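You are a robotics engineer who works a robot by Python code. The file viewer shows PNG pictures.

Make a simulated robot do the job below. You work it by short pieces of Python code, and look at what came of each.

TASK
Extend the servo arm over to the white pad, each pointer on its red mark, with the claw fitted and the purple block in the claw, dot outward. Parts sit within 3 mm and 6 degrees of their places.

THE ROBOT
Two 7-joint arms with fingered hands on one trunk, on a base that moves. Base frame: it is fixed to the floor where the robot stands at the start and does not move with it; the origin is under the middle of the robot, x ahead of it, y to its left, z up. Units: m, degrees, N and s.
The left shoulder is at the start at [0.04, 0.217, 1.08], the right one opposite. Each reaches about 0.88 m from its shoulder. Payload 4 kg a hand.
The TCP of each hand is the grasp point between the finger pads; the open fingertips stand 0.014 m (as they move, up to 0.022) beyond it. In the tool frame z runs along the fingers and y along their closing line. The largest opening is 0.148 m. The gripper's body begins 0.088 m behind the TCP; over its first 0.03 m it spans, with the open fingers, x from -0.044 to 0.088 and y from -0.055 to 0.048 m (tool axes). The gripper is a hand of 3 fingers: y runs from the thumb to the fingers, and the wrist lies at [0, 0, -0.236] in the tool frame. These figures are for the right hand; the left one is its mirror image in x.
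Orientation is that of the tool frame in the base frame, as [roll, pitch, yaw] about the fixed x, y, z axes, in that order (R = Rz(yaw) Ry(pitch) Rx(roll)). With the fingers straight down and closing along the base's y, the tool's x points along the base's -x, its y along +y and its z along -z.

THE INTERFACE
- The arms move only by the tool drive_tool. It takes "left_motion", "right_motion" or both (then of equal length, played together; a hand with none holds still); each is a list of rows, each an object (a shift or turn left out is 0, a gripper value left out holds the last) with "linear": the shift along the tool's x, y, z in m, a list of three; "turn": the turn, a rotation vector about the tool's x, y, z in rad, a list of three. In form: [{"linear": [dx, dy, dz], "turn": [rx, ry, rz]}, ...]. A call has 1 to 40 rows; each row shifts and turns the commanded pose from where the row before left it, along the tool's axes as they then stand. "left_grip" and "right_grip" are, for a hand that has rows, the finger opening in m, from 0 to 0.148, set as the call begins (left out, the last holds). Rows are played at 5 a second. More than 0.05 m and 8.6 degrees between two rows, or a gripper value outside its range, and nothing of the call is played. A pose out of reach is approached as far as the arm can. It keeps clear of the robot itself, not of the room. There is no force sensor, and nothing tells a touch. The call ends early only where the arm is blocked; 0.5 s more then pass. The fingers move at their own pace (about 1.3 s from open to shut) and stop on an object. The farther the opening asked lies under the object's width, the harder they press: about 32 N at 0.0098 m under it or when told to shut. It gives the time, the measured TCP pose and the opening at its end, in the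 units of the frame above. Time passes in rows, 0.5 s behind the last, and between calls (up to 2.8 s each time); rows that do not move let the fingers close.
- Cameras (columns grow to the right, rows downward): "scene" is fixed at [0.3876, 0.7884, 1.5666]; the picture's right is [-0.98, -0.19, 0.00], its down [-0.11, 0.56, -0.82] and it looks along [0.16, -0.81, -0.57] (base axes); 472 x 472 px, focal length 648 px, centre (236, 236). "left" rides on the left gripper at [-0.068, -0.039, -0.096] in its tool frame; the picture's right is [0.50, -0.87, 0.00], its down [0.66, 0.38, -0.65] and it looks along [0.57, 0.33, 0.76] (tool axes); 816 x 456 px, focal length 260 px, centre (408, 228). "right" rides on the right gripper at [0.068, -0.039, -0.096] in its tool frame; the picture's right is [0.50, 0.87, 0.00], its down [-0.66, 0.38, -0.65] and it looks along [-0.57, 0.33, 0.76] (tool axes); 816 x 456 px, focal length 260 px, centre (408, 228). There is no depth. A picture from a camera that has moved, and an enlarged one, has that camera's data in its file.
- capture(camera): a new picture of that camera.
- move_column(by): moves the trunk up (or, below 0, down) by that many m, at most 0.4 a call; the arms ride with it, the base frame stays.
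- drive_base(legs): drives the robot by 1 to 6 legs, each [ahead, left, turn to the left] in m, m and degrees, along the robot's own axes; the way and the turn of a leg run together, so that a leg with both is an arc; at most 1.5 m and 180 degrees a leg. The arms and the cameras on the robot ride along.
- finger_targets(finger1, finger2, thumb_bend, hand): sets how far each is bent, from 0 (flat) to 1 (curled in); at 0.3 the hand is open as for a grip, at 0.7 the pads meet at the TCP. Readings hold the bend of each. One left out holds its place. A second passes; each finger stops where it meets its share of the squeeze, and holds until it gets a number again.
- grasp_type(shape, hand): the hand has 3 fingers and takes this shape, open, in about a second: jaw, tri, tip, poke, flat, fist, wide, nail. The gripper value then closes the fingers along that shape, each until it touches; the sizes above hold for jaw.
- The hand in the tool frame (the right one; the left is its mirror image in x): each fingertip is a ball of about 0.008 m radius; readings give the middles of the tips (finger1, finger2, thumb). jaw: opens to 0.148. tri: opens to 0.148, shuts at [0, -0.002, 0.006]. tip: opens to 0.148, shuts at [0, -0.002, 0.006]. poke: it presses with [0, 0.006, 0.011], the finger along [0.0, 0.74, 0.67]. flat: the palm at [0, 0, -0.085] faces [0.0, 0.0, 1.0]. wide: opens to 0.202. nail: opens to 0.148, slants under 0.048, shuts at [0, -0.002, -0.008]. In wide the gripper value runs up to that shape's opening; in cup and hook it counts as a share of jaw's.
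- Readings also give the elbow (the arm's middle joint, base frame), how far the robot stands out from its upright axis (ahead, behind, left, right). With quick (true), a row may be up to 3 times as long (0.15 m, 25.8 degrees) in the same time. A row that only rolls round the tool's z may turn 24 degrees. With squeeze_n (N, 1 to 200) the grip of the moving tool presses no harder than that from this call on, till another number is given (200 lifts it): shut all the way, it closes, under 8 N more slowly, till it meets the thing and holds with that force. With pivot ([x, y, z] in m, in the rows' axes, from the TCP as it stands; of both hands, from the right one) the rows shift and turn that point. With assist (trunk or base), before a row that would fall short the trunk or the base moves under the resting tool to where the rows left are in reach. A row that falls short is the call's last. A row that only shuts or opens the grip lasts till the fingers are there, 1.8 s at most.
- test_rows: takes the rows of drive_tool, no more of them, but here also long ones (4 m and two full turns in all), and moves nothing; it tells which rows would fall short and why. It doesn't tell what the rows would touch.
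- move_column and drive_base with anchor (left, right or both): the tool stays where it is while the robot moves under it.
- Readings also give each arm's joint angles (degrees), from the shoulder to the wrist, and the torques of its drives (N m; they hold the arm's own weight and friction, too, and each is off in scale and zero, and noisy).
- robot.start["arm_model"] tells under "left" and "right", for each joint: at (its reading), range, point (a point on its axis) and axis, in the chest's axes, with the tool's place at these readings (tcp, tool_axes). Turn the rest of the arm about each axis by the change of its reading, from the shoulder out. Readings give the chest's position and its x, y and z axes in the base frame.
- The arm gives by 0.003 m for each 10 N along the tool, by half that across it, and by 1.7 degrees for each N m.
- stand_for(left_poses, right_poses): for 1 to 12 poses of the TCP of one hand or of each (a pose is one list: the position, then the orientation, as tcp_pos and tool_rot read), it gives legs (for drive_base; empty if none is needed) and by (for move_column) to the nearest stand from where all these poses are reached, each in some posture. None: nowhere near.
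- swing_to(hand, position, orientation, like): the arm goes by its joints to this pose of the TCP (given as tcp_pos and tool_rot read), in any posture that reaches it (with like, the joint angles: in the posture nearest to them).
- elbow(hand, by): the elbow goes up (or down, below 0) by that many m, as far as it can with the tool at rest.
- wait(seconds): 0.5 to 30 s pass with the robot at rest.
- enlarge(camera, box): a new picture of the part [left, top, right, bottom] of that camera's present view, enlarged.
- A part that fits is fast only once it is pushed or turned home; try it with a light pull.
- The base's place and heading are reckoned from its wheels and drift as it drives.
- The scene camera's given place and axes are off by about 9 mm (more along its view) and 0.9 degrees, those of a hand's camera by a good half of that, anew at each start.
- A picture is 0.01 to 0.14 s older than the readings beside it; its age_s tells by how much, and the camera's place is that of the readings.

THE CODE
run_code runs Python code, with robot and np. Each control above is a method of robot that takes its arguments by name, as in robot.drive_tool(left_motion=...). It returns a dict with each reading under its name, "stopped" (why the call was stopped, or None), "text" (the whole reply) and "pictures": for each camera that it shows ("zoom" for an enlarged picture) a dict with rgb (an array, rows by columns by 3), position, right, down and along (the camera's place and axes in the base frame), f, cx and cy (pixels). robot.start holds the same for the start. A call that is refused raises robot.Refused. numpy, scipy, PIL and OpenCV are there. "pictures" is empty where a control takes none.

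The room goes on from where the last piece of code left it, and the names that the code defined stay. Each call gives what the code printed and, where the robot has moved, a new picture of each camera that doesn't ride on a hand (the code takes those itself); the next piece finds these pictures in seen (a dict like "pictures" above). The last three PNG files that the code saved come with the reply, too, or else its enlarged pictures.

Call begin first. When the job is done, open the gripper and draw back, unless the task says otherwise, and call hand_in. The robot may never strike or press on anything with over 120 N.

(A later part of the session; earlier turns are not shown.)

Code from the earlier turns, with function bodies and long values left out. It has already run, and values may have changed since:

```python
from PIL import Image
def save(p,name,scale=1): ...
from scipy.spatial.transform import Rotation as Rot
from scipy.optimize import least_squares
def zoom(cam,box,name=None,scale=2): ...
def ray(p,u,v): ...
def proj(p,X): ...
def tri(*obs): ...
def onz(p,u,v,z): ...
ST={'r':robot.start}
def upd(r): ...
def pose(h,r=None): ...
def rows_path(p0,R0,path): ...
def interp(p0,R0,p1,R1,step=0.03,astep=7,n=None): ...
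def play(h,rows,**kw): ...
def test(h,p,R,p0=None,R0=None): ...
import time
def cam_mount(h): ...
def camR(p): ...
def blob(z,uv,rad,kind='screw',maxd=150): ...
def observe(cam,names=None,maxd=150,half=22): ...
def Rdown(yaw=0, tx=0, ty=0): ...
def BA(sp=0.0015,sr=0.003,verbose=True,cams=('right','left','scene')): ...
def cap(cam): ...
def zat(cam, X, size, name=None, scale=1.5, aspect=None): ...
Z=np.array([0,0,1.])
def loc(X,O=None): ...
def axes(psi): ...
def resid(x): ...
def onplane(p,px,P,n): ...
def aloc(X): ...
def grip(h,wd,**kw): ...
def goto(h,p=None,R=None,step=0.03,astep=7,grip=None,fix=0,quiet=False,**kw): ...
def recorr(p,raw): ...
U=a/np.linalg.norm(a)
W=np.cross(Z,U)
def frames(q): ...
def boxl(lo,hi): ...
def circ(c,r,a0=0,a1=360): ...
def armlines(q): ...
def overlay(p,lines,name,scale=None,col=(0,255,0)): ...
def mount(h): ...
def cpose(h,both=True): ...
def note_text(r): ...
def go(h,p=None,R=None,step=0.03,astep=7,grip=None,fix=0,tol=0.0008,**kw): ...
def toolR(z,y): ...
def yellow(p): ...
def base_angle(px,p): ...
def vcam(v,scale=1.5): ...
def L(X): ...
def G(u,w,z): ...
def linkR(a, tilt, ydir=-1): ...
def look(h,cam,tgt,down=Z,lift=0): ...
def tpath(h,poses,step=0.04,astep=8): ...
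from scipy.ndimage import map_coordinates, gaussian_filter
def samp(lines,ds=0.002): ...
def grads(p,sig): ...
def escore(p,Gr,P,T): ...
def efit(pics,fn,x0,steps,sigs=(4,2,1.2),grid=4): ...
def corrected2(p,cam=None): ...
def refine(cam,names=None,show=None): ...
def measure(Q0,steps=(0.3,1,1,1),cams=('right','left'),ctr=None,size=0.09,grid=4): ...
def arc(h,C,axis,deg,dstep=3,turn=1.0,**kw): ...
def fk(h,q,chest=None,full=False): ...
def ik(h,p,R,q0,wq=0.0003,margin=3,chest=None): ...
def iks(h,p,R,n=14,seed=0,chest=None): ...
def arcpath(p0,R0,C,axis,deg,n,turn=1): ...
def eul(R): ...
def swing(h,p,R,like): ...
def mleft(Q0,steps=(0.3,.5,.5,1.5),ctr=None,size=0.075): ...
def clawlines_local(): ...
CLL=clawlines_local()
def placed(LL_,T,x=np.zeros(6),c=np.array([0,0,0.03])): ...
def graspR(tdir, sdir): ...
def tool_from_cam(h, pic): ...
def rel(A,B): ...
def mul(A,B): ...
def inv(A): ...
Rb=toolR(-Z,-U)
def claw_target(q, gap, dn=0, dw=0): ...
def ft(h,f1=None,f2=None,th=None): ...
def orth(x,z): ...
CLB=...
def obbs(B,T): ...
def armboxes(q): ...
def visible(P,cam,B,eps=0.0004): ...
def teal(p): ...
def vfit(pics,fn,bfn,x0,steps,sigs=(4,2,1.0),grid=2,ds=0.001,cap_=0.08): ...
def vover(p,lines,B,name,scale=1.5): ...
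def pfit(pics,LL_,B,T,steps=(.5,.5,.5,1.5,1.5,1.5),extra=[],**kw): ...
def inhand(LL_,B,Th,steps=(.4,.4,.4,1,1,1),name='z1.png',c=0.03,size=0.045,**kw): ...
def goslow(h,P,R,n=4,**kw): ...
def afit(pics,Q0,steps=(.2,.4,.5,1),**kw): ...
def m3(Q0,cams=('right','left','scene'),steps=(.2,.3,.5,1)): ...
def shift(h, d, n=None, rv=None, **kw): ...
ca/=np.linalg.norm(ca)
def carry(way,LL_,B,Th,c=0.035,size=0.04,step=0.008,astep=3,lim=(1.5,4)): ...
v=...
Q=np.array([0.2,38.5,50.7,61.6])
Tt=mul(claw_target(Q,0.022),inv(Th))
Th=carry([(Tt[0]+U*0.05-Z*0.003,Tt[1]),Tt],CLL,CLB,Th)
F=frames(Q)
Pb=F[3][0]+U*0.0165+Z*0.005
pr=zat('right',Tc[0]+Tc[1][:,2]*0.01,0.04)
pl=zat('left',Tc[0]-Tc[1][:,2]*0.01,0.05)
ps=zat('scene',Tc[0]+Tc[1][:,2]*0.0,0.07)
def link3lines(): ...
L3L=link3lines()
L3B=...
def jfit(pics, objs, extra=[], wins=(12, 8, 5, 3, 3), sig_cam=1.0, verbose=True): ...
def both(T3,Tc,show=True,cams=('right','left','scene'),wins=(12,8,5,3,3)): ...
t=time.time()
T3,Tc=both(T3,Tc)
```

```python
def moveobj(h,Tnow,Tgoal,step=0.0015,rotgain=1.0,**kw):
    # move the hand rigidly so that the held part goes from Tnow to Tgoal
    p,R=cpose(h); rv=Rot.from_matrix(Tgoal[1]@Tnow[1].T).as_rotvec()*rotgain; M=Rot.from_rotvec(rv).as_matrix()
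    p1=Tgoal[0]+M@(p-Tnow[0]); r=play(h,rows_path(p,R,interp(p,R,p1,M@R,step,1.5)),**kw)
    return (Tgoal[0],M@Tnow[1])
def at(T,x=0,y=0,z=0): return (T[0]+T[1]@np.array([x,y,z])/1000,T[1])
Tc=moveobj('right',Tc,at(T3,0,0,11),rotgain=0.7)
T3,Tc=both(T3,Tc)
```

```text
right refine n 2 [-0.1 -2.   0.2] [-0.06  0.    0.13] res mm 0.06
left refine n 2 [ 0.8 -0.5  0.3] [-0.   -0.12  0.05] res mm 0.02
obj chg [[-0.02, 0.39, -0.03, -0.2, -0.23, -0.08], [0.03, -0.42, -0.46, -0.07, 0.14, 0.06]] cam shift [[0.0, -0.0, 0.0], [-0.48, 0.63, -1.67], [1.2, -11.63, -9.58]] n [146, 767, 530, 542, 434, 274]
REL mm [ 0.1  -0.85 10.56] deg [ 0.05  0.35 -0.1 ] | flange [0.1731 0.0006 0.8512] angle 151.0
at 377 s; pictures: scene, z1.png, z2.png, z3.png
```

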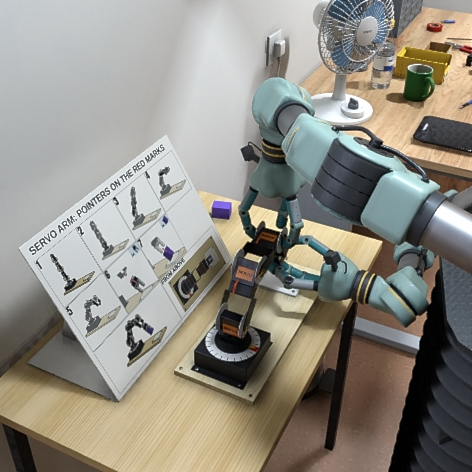

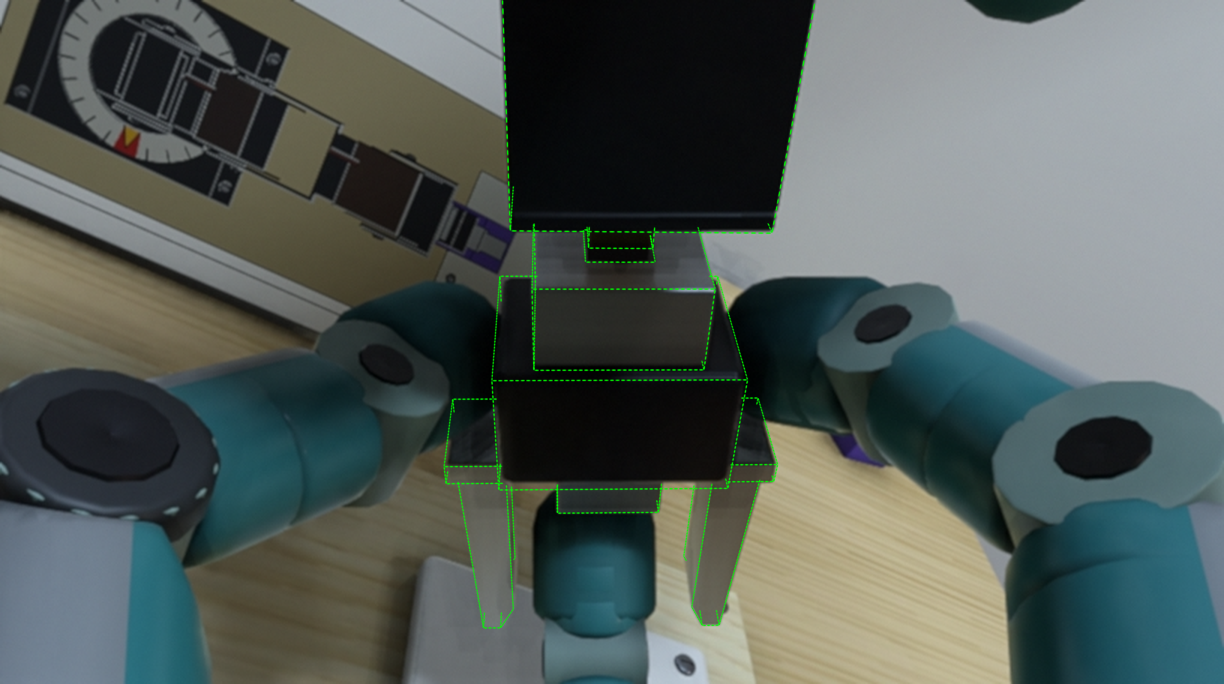

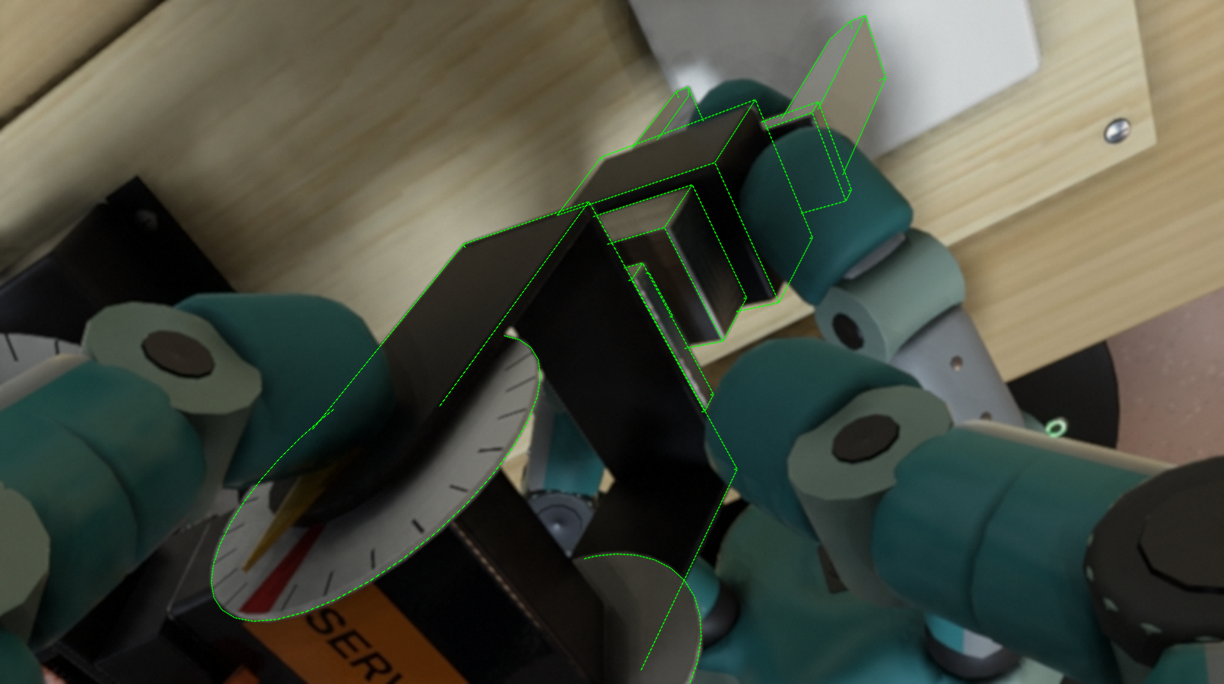

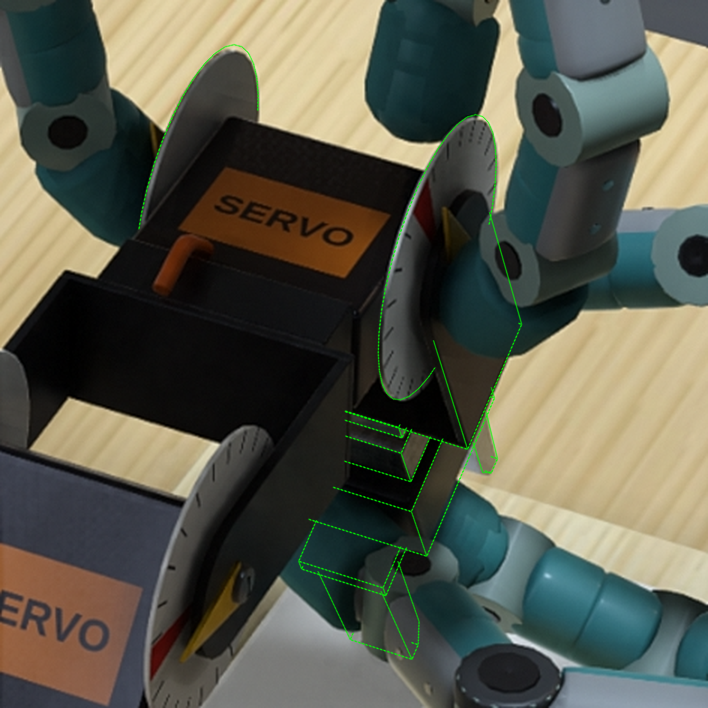

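```python
Tc=moveobj('right',Tc,at(T3,0,-0.1,10),rotgain=0)
print(ST['r']['right_joint torques'])
Tc=moveobj('right',Tc,at(T3,0,-0.1,5),rotgain=0,step=0.001)
print(ST['r']['right_joint torques'],ST['r']['right_fingertips'])
T3,Tc=both(T3,Tc,wins=(16,10,5,3,3))
```

```text
[10.52, 4.11, 3.29, 3.91, -1.01, -0.66, 0.06]
[11.08, 4.49, 3.72, 3.84, -1.06, -0.7, 0.12] [[0.0206, 0.0152, 0.0066], [-0.0172, 0.0091, 0.0058], [-0.0004, -0.0228, 0.0064]]
right refine n 2 [ 0.3 -0.5  0.3] [-0.04 -0.03  0.08] res mm 0.03
left refine n 2 [ 0.8 -0.5  0.3] [-0.   -0.11  0.06] res mm 0.02
obj chg [[-0.2, 0.23, 0.51, -0.05, -0.05, -0.16], [-0.08, 0.01, 1.02, 1.58, 0.28, -0.65]] cam shift [[0.0, -0.0, 0.0], [-0.68, 0.68, -2.23], [1.36, -13.38, -11.21]] n [124, 675, 532, 454, 431, 205]
REL mm [ 0.13 -0.33  5.52] deg [ 1.67  0.69 -0.59] | flange [0.1732 0.0004 0.8506] angle 151.1
at 379 s; pictures: scene, z1.png, z2.png, z3.png
```

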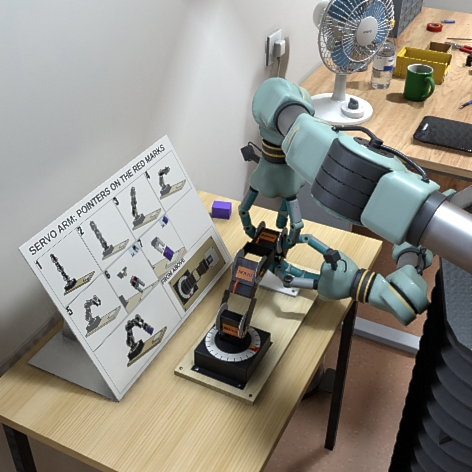

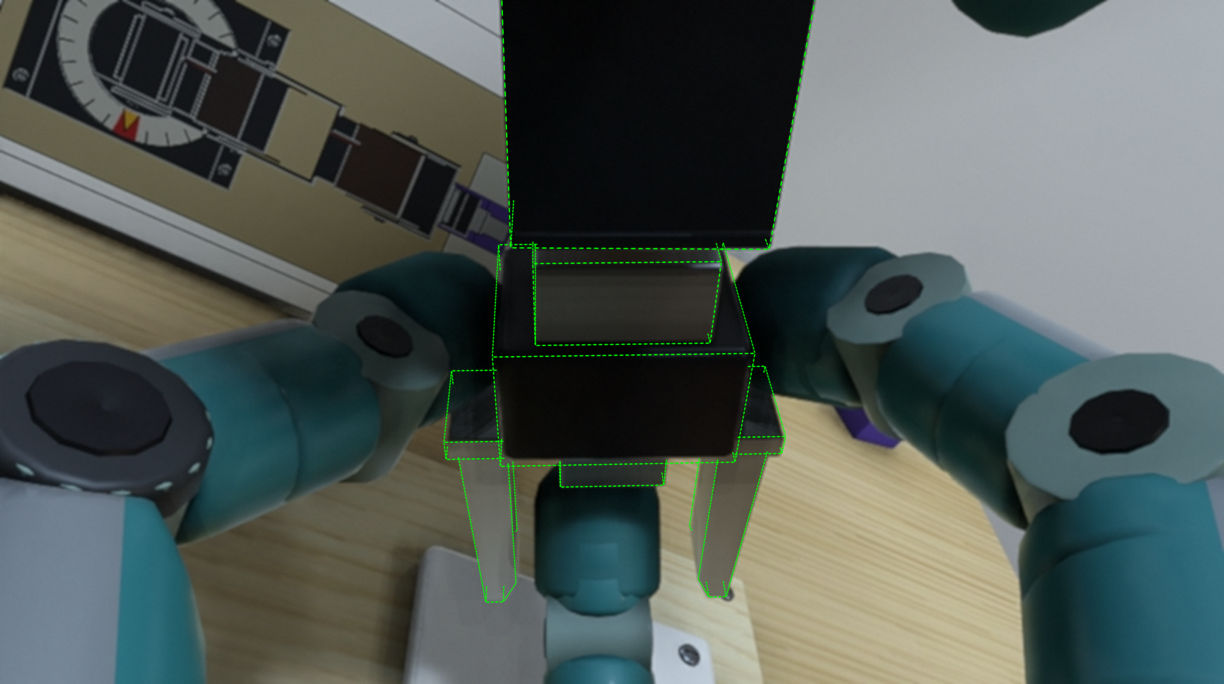

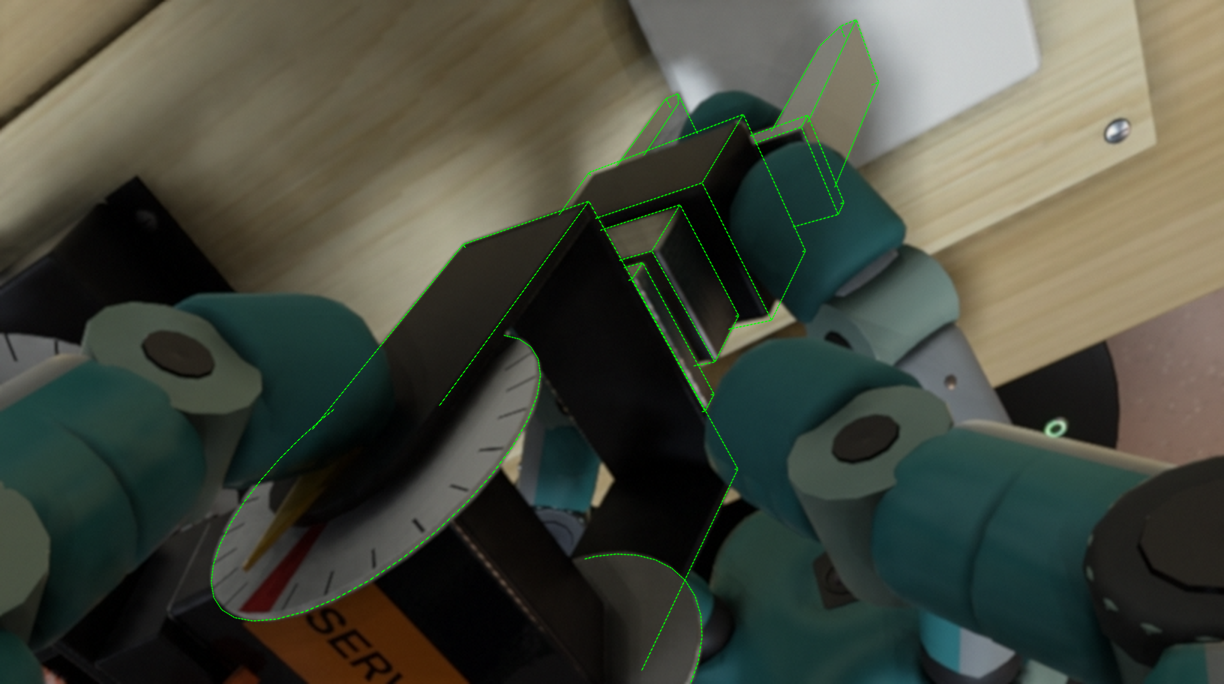

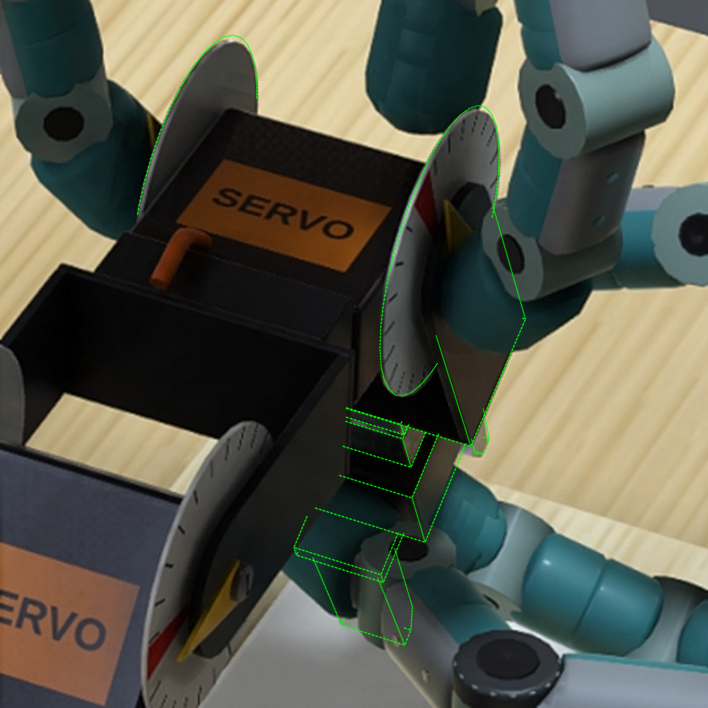

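```python
d3=T3[1][:,2]
shift('right',-d3*0.006,n=6); print(ST['r']['right_joint torques'],ST['r']['right_fingertips'],ST['r']['left_joint torques'])
Tc=at(Tc,0,0,-4.5)
T3,Tc=both(T3,Tc,wins=(20,12,6,3,3))
```

```text
[10.31, 1.55, 3.14, 4.61, -1.16, -1.18, 0.0] [[0.0199, 0.0136, 0.0065], [-0.0165, 0.0107, 0.0058], [-0.0001, -0.0268, 0.0058]] [16.0, 1.84, 8.02, -1.48, 0.48, -0.45, -0.05]
right refine n 3 [ 0.4 -0.9 -0.2] [0.03 0.01 0.18] res mm 0.07
left refine n 2 [ 0.8 -0.5  0.3] [-0.   -0.12  0.05] res mm 0.02
obj chg [[-0.14, -0.41, -0.09, 0.05, -0.11, 0.05], [-0.09, -0.35, -1.03, -0.27, -2.33, 0.81]] cam shift [[-0.0, -0.0, 0.0], [-0.22, 0.77, -2.08], [2.02, -15.36, -12.56]] n [126, 562, 546, 402, 424, 171]
REL mm [ 0.11 -0.12  0.08] deg [ 1.35 -1.54  0.14] | flange [0.173  0.0008 0.8506] angle 151.2
at 381 s; pictures: scene, z1.png, z2.png, z3.png
```

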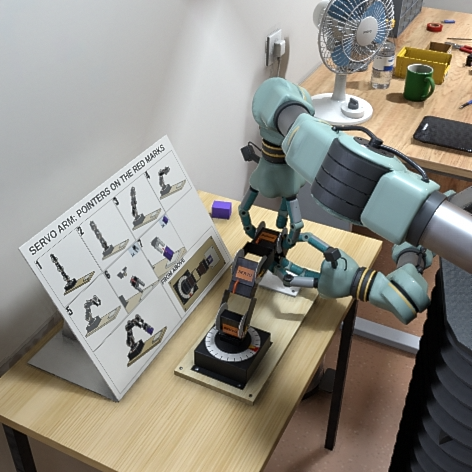

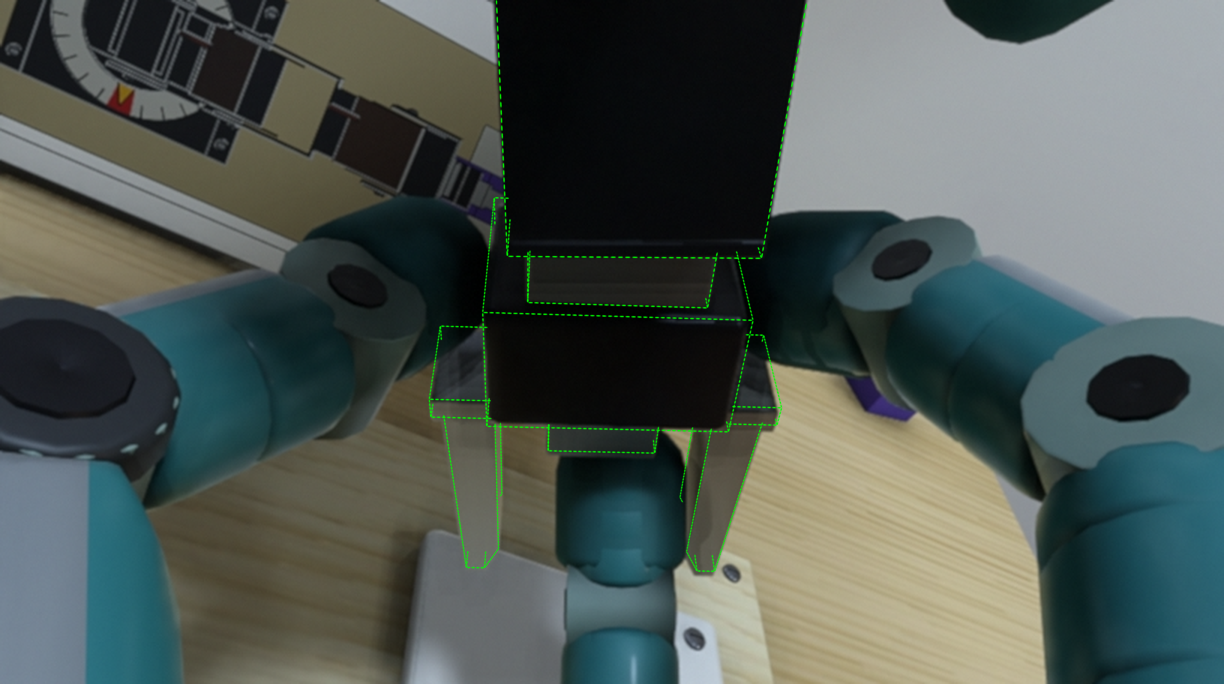

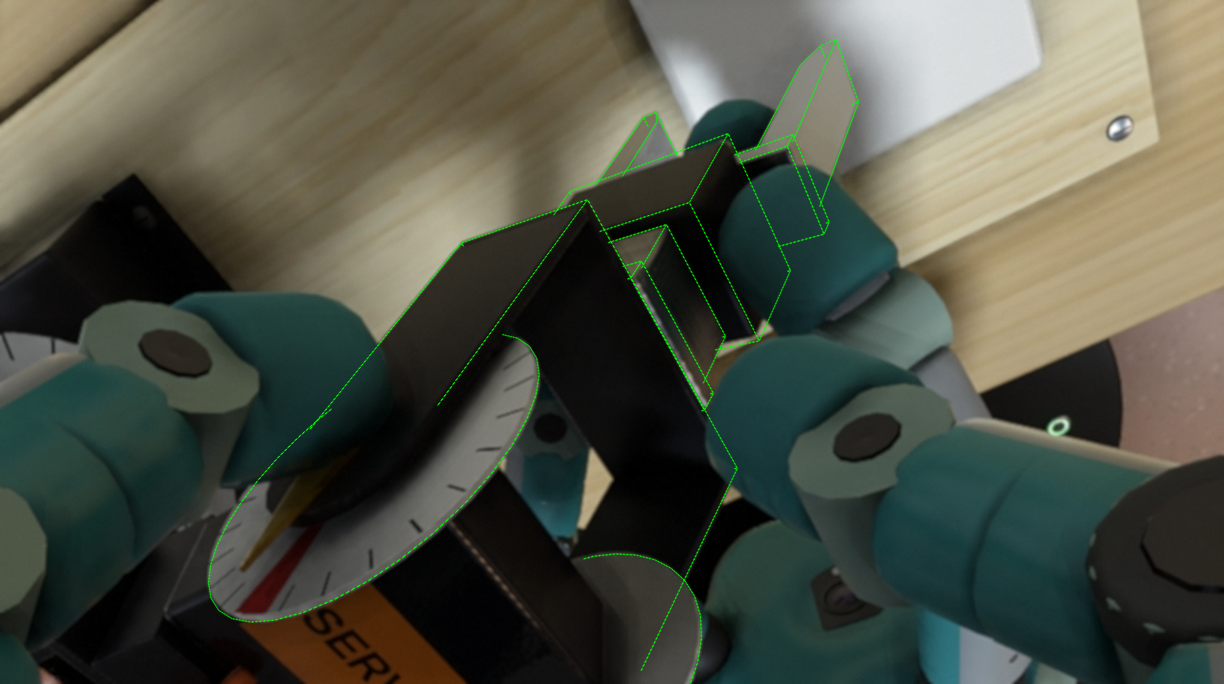

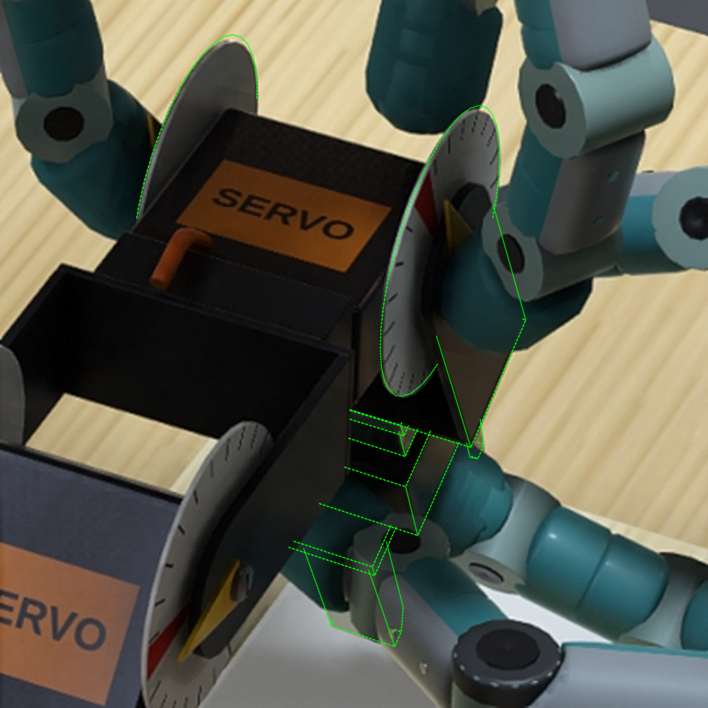

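```python
shift('right',-d3*0.003,n=4); print(ST['r']['right_joint torques'],ST['r']['right_fingertips'],ST['r']['left_joint torques'])
T3,Tc=both(T3,Tc,wins=(14,8,4,3))
```

```text
[12.63, 1.46, 4.35, 5.34, -1.88, -1.75, 0.06] [[0.0198, 0.0147, 0.0071], [-0.0199, 0.0081, 0.0057], [0.0002, -0.0248, 0.0049]] [15.47, 1.59, 7.2, -0.95, 0.4, -0.4, -0.07]
right refine n 2 [ 1.3 -0.1  0.4] [-0.03 -0.07  0.1 ] res mm 0.03
left refine n 2 [ 0.8 -0.5  0.3] [-0.01 -0.11  0.04] res mm 0.01
obj chg [[-0.41, -0.06, -1.27, 0.05, -0.42, 0.23], [-0.74, 0.27, -0.72, -1.53, 1.95, 0.47]] cam shift [[-0.0, -0.0, 0.0], [-0.06, 1.35, -0.9], [1.17, -8.39, -6.91]] n [125, 564, 557, 444, 393, 205]
REL mm [-0.19  0.24  0.62] deg [-0.23  0.82  0.39] | flange [0.1721 0.0009 0.8516] angle 151.6
at 382 s; pictures: scene, z1.png, z2.png, z3.png
```

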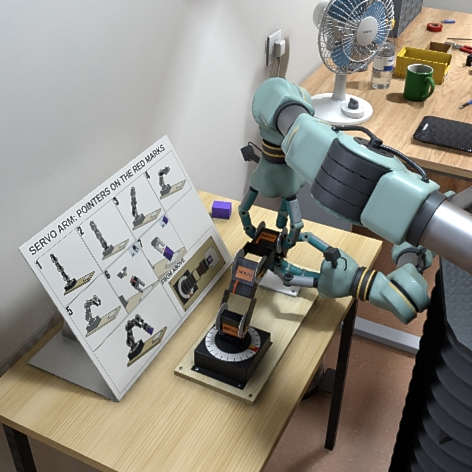

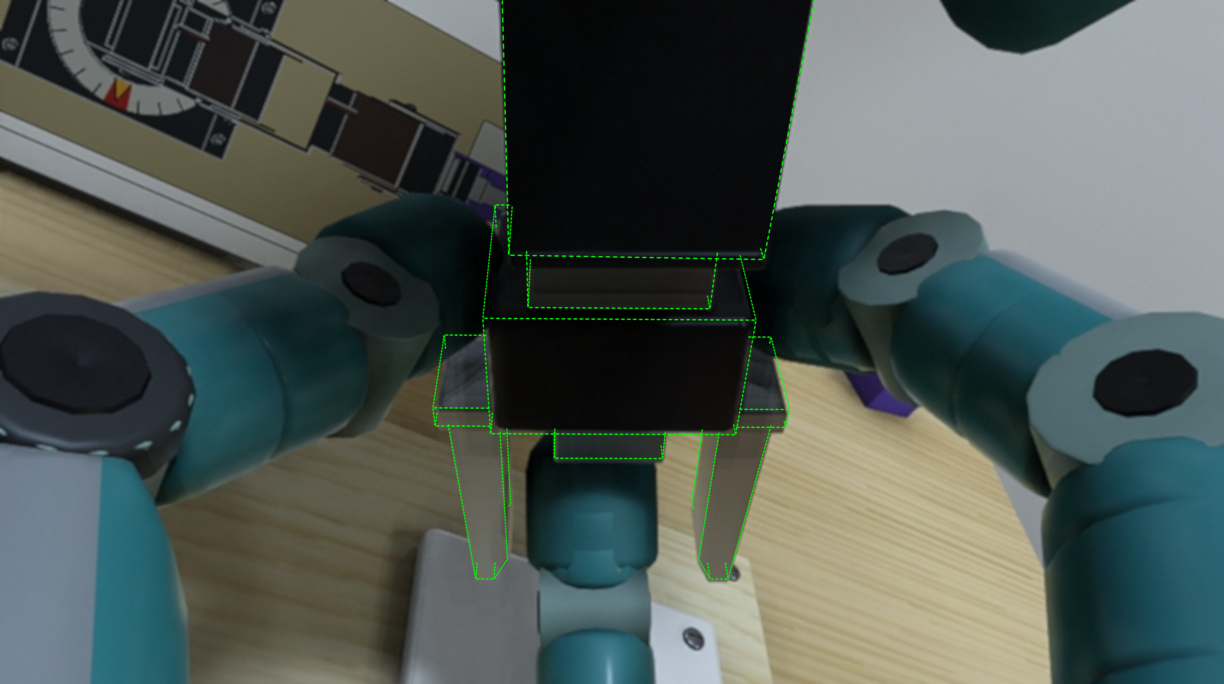

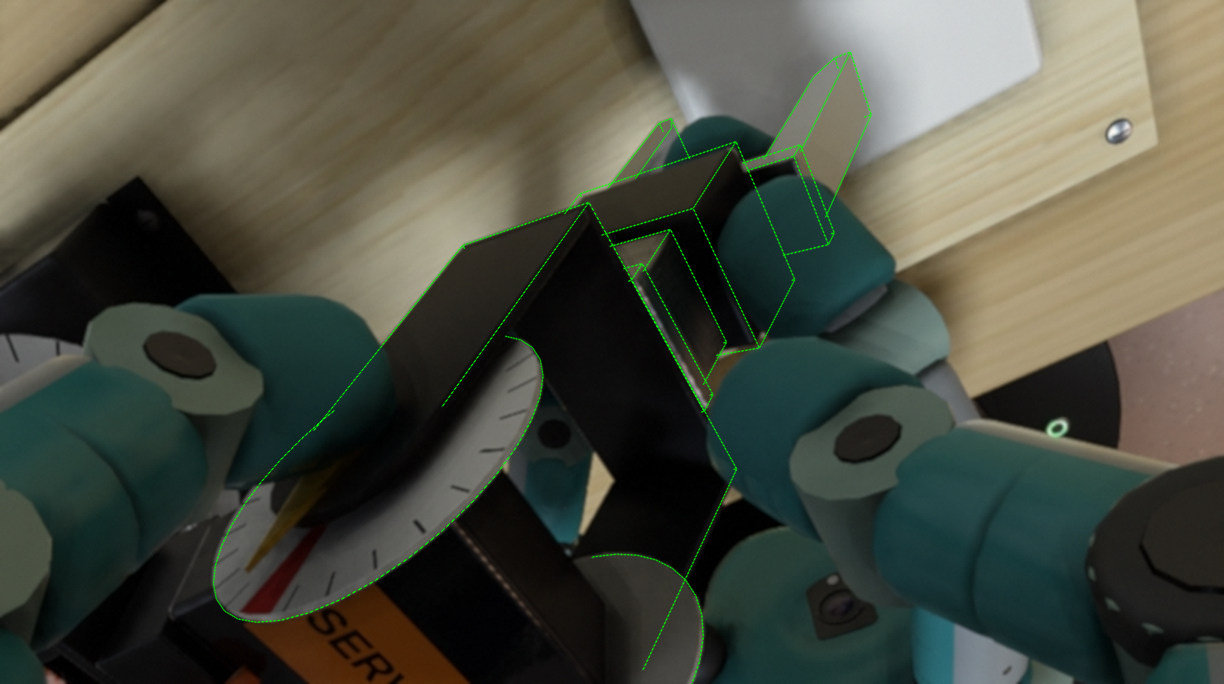

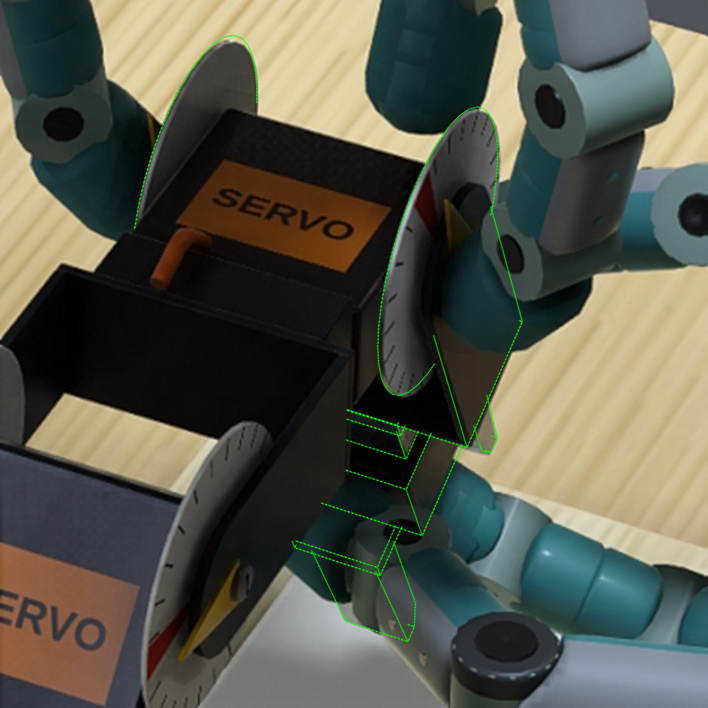

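```python
pl0=zoom('left',[370,110,480,220]); 
shift('right',d3*0.007,n=7); print(ST['r']['right_joint torques'],ST['r']['right_fingertips'],ST['r']['left_joint torques'])
pl1=zoom('left',[370,110,480,220])
T3,Tc=both(at(T3,0,0,1.0),at(Tc,0,0,0.4),wins=(8,5,3,3))
```

```text
[8.94, 2.62, 2.97, 3.71, -0.63, -0.41, -0.01] [[0.0219, 0.0137, 0.0071], [-0.0161, 0.0111, 0.0054], [0.0003, -0.0261, 0.0053]] [15.0, 1.35, 7.4, -0.86, 0.41, -0.45, -0.06]
right refine n 2 [0.9 0.  0.6] [-0.04 -0.07  0.14] res mm 0.04
left refine n 2 [ 0.8 -0.5  0.4] [ 0.   -0.12  0.06] res mm 0.02
obj chg [[0.12, 0.29, 0.55, -0.12, 0.15, -0.25], [0.27, -0.15, 0.42, -0.23, -0.1, -0.19]] cam shift [[0.0, -0.0, 0.0], [-0.43, 0.77, -2.54], [1.59, -13.58, -11.51]] n [127, 592, 549, 413, 432, 159]
REL mm [-0.03 -0.2  -0.11] deg [-0.34  0.57  0.45] | flange [0.1729 0.0006 0.8502] angle 151.5
at 384 s; pictures: scene, z1.png, z2.png, z3.png
```

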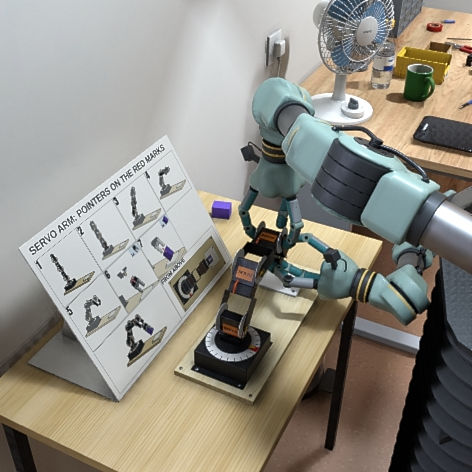

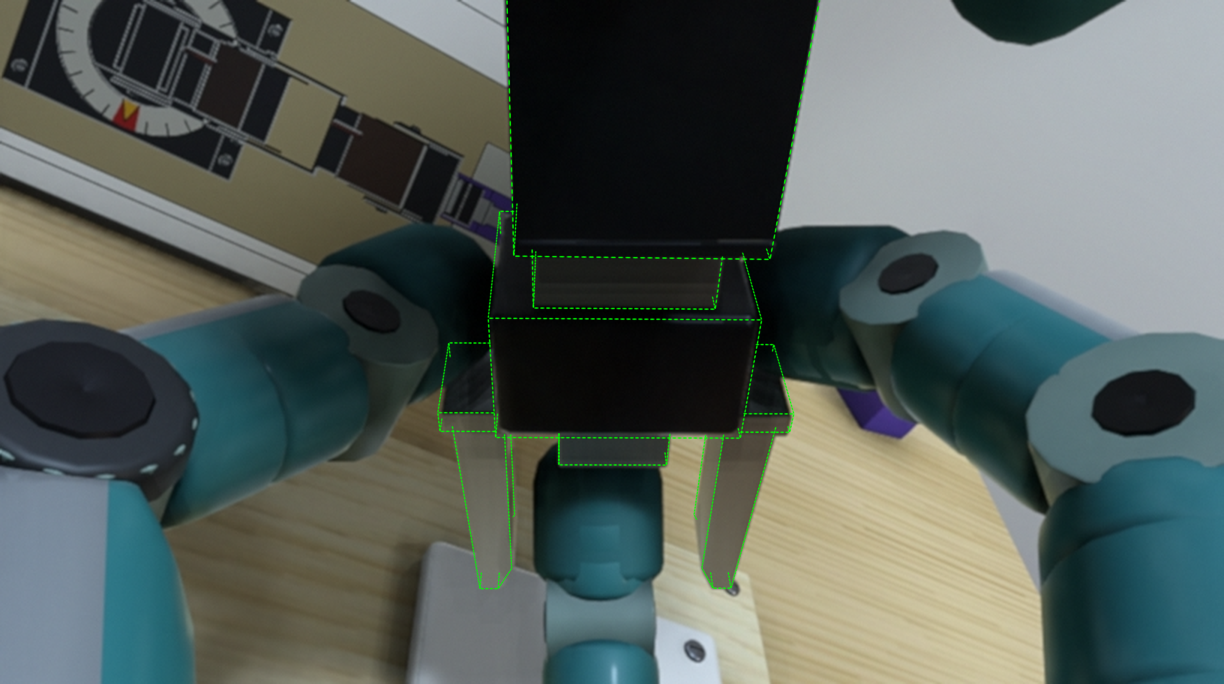

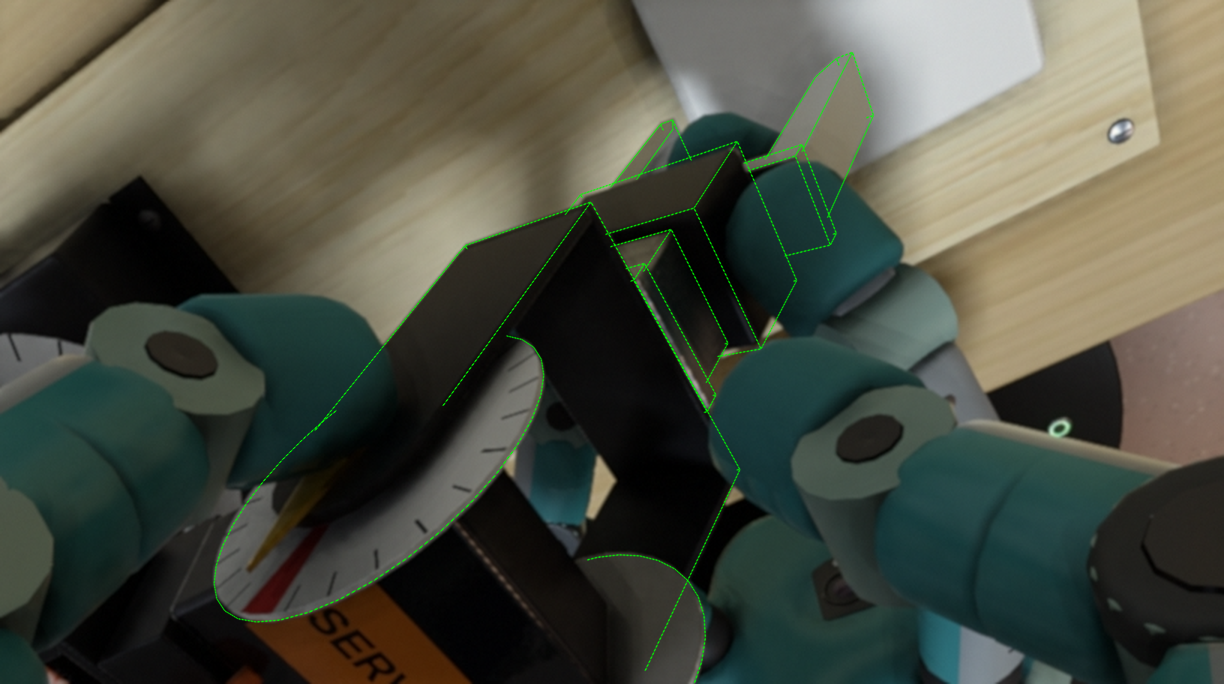

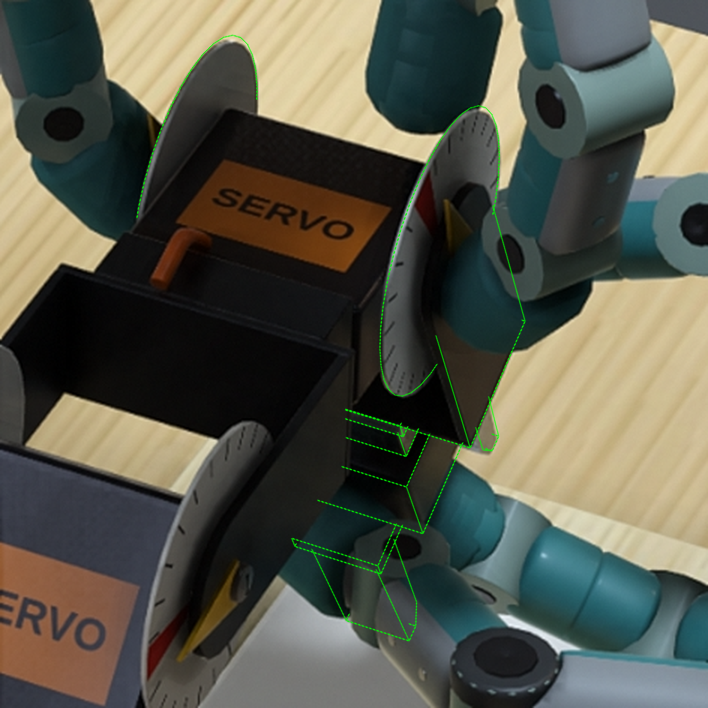

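```python
shift('right',-d3*0.002,n=2)
ft('right',0.53,None,0.53); ft('right',None,0.61,None); upd(robot.wait(seconds=1.5))
T3,Tc=both(T3,Tc,wins=(8,5,3),show=False)
d=rel(T3,Tc)
if abs(d[0][2])<0.001:
    shift('right',-W*0.045,n=9)
    T3,Tc=both(T3,Tc,wins=(12,8,5,3))
```

```text
[0.53, 0.64, 0.53] [[0.0332, 0.0199, 0.0068], [-0.0169, 0.0103, 0.0057], [0.0005, -0.0403, 0.0055]] 0.0536
[0.53, 0.61, 0.53] [[0.0338, 0.02, 0.0066], [-0.0206, 0.0125, 0.0065], [-0.0007, -0.0386, 0.0062]] 0.0537
right refine n 2 [ 0.6 -0.4  0.1] [-0.01 -0.03  0.22] res mm 0.05
left refine n 2 [ 0.8 -0.5  0.3] [-0.   -0.12  0.05] res mm 0.02
obj chg [[0.01, -0.33, 0.36, 0.02, 0.14, 0.14], [0.22, -0.32, 0.28, 0.06, 0.07, 0.05]] cam shift [[-0.0, -0.0, 0.0], [-0.07, 0.57, -2.37], [1.86, -13.27, -11.12]] n [123, 619, 557, 492, 405, 213]
REL mm [ 0.18 -0.18 -0.18] deg [-0.3   0.5   0.36] | flange [0.1731 0.0009 0.8499] angle 151.3
right refine n 3 [ 0.6 -0.9  1. ] [0.29 0.02 0.06] res mm 0.23
left refine n 2 [ 0.8 -0.5  0.4] [ 0.   -0.12  0.05] res mm 0.02
obj chg [[0.46, -0.51, -0.7, -0.04, -0.11, -0.16], [-0.07, -0.4, -1.06, 0.2, 0.5, 0.11]] cam shift [[-0.0, -0.0, 0.0], [0.4, 0.39, -1.58], [1.95, -10.56, -8.12]] n [119, 691, 565, 570, 421, 350]
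REL mm [-0.36 -0.08 -0.54] deg [-0.06  1.11  0.62] | flange [0.1732 0.0014 0.8508] angle 151.4
at 390 s; pictures: scene, z1.png, z2.png, z3.png
```

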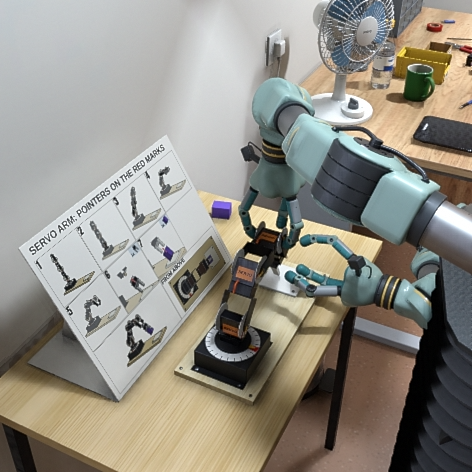

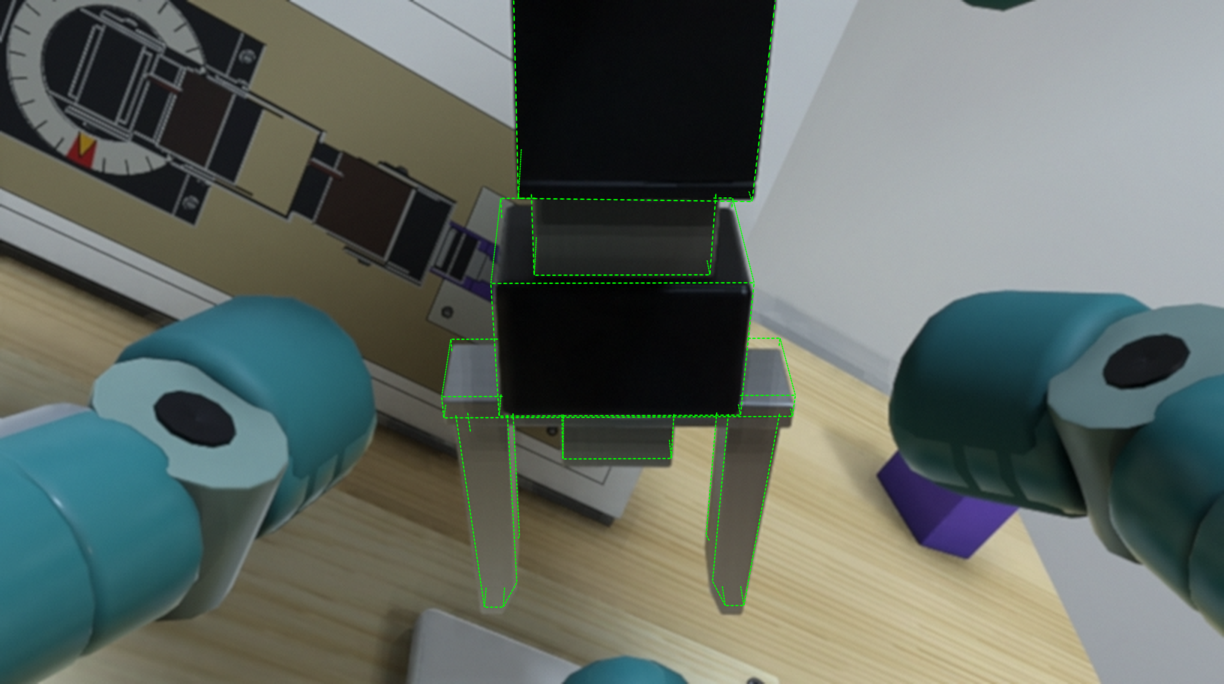

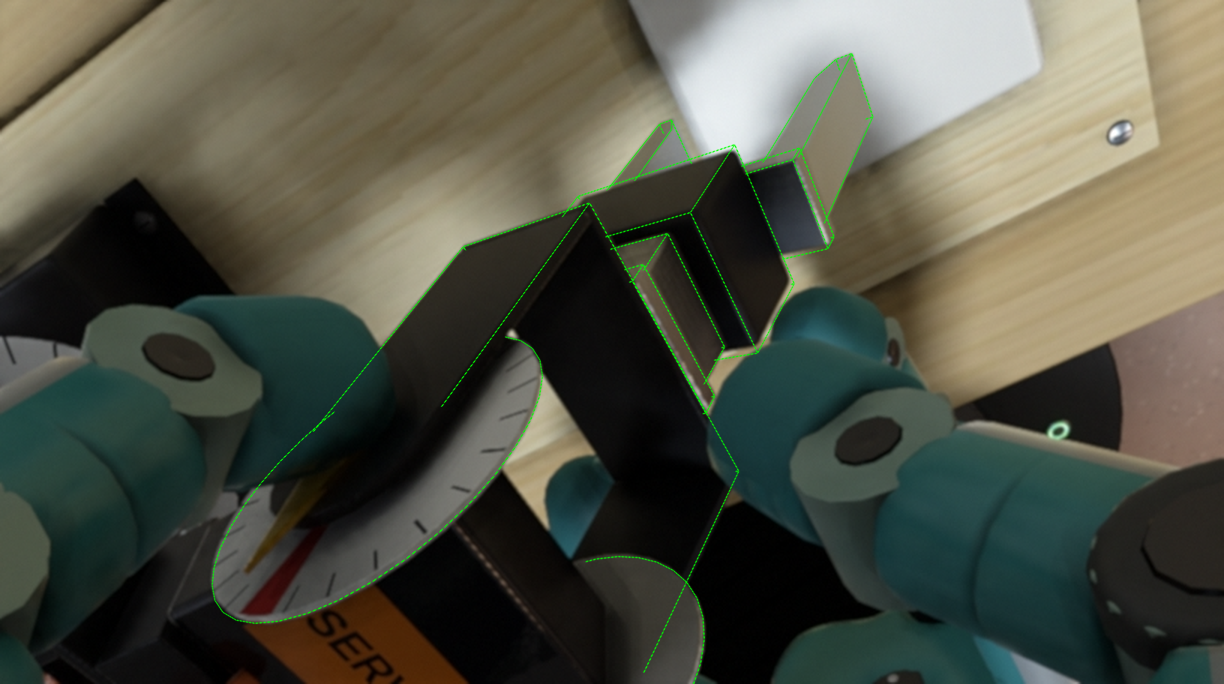

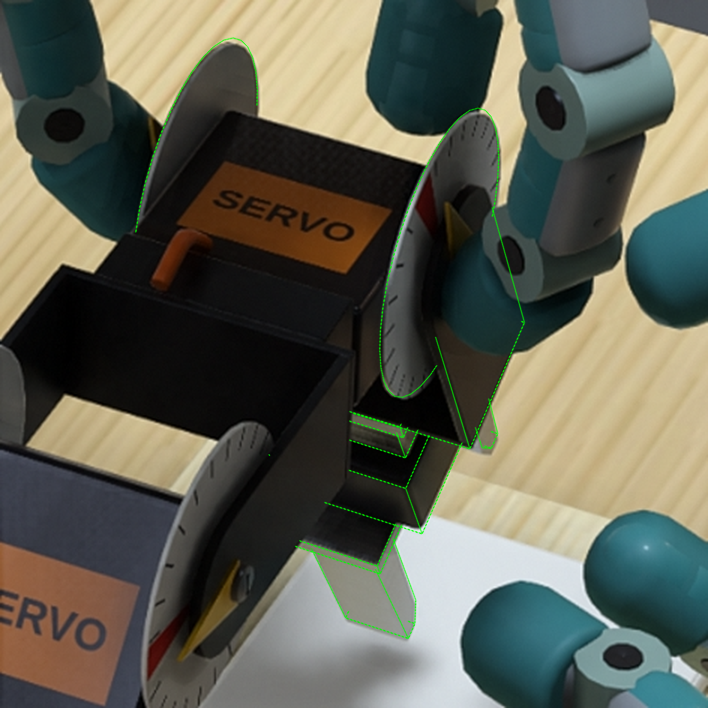

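```python
ft('left',0.47,0.47,0.6); p,R=cpose('left'); go('left',p+Z*0.07,step=0.012)
p,R=cpose('right'); go('right',p+U*0.12+Z*0.05,step=0.02)
p,R=cpose('right'); P1=np.array([0.55,-0.42,0.86]); Rg=graspR(-Z,-ca); rv=Rot.from_matrix(Rg@R.T).as_rotvec(); a=np.linalg.norm(rv)
if rv@v>0: rv=rv/a*(a-2*np.pi)
way=[(p+(P1-p)*s,Rot.from_rotvec(rv*s).as_matrix()@R) for s in np.linspace(0,1,4)[1:]]
t=tpath('right',way)
if 'every row' in t:
    for P,R in way: go('right',P,R)
print(ST['r']['right_joint angles'])
Pv,Rv=look('left',G(0.07,-0.27,0.95),G(0.16,0,0.86)); print(L(Pv))
way=[(G(0.06,-0.04,1.06),Rdown(10)),(G(0.02,-0.10,1.06),Rdown(100)),(Pv+Z*0.08,Rv),(Pv,Rv)]
t=tpath('left',way)
```

```text
[0.47, 0.47, 0.6] [[-0.044, 0.0243, 0.0051], [0.0441, 0.0253, 0.0063], [-0.0002, -0.027, 0.0058]] 0.053
left at [ 0.4989 -0.1678  0.9685] err mm [ 0.6  0.9 -0.1] deg [ 0.04 -0.02 -0.  ] w 0.053
right at [ 0.4224 -0.2665  0.8599] err mm [  5.5  25.4 -14. ] deg [ 0.05 -0.    0.1 ] w 0.0537
  TEXT: ['right hand out of reach, approached as far as the arm can: row 6 (row 6: joint 4 at its end (1 is at the shoulder); short by 0.011 m and 0.0 degrees)', "right joints allow a turn about the tool's z of: [240.0, -120.0]"]
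24 right hand would fall short: row 11, 12, 13, 14, 15, 16, 17, 18, 19, 20, 21 (row 11: joint 5 at its end (1 is at the shoulder); short by 0.006 m and 6.0 degrees; another posture of the arm reaches the last pose; with assist the robot looks for a place from which the rows are in reach)
right fingertips at the last pose, as now bent (base frame): [[0.524, -0.391, 0.854], [0.574, -0.414, 0.855], [0.54, -0.457, 0.855]]
[21.3, 47.7, -72.5, 144.3, 78.8, 125.2, -55.2]
[ 0.107  -0.1589  0.9093]
29 every row is in reach
left fingertips at the last pose, as now bent (base frame): [[0.325, -0.096, 0.89], [0.403, -0.095, 0.93], [0.37, -0.046, 0.896]]
at 395 s; pictures: scene
```

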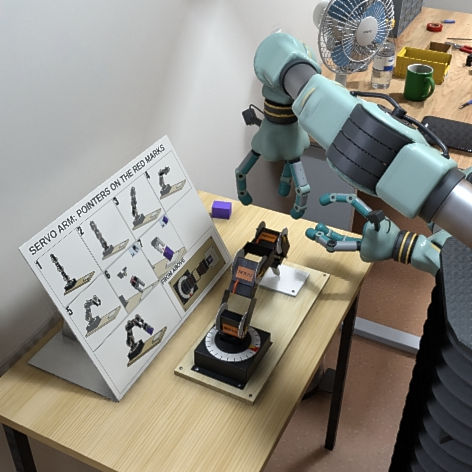

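```python
import inspect
r=ST['r']
print(r['text'][:2200])
s=cap('scene'); Image.fromarray(s['rgb']).resize((944,944),Image.LANCZOS).save('z1.png')
Image.fromarray(cap('left')['rgb']).save('l.png'); Image.fromarray(cap('right')['rgb']).save('r.png')
```

```text
time_s: 394.6
left_tcp_pos: [0.4998, -0.1682, 0.968]
left_tool_rot: [179.7, -0.2, 165.2]
left_width: 0.053
left_shape: fingers
left_bend: [0.47, 0.47, 0.6]
left_fingertips: [[-0.044, 0.0243, 0.0051], [0.0441, 0.0253, 0.0063], [-0.0002, -0.027, 0.0058]]
left_joint angles: [112.1, -18.3, -104.5, 50.0, -94.3, 106.8, -73.7]
left_joint torques: [15.15, 4.0, 6.27, -1.48, 0.03, -0.3, -0.09]
left_elbow: [0.3582, 0.0744, 1.2025]
right_tcp_pos: [0.4227, -0.2661, 0.8608]
right_tool_rot: [168.3, -89.3, -5.6]
right_width: 0.0537
right_shape: fingers
right_bend: [0.53, 0.61, 0.53]
right_fingertips: [[0.0338, 0.02, 0.0066], [-0.0206, 0.0125, 0.0065], [-0.0007, -0.0386, 0.0062]]
right_joint angles: [21.3, 47.7, -72.5, 144.3, 78.8, 125.2, -55.2]
right_joint torques: [7.21, 7.4, 2.75, 4.0, -0.89, -0.62, 0.08]
right_elbow: [0.146, -0.4715, 0.8382]
right hand out of reach, approached as far as the arm can: row 6 (row 6: joint 4 at its end (1 is at the shoulder); short by 0.011 m and 0.0 degrees)
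right joints allow a turn about the tool's z of: [240.0, -120.0]
trunk travel left (down, up): [-0.251, 0.255]
robot x, y, heading: [-0.0012, 0.004, 0.1]
stands out: [0.582, 0.276, 0.284, 0.541]
chest position: [0.0035, -0.0022, 1.0808]
chest axes: [[1.0, 0.0, -0.0036], [0.0, 1.0, 0.0023], [0.0036, -0.0023, 1.0]]
at 395 s; pictures: z1.png, l.png, r.png
```

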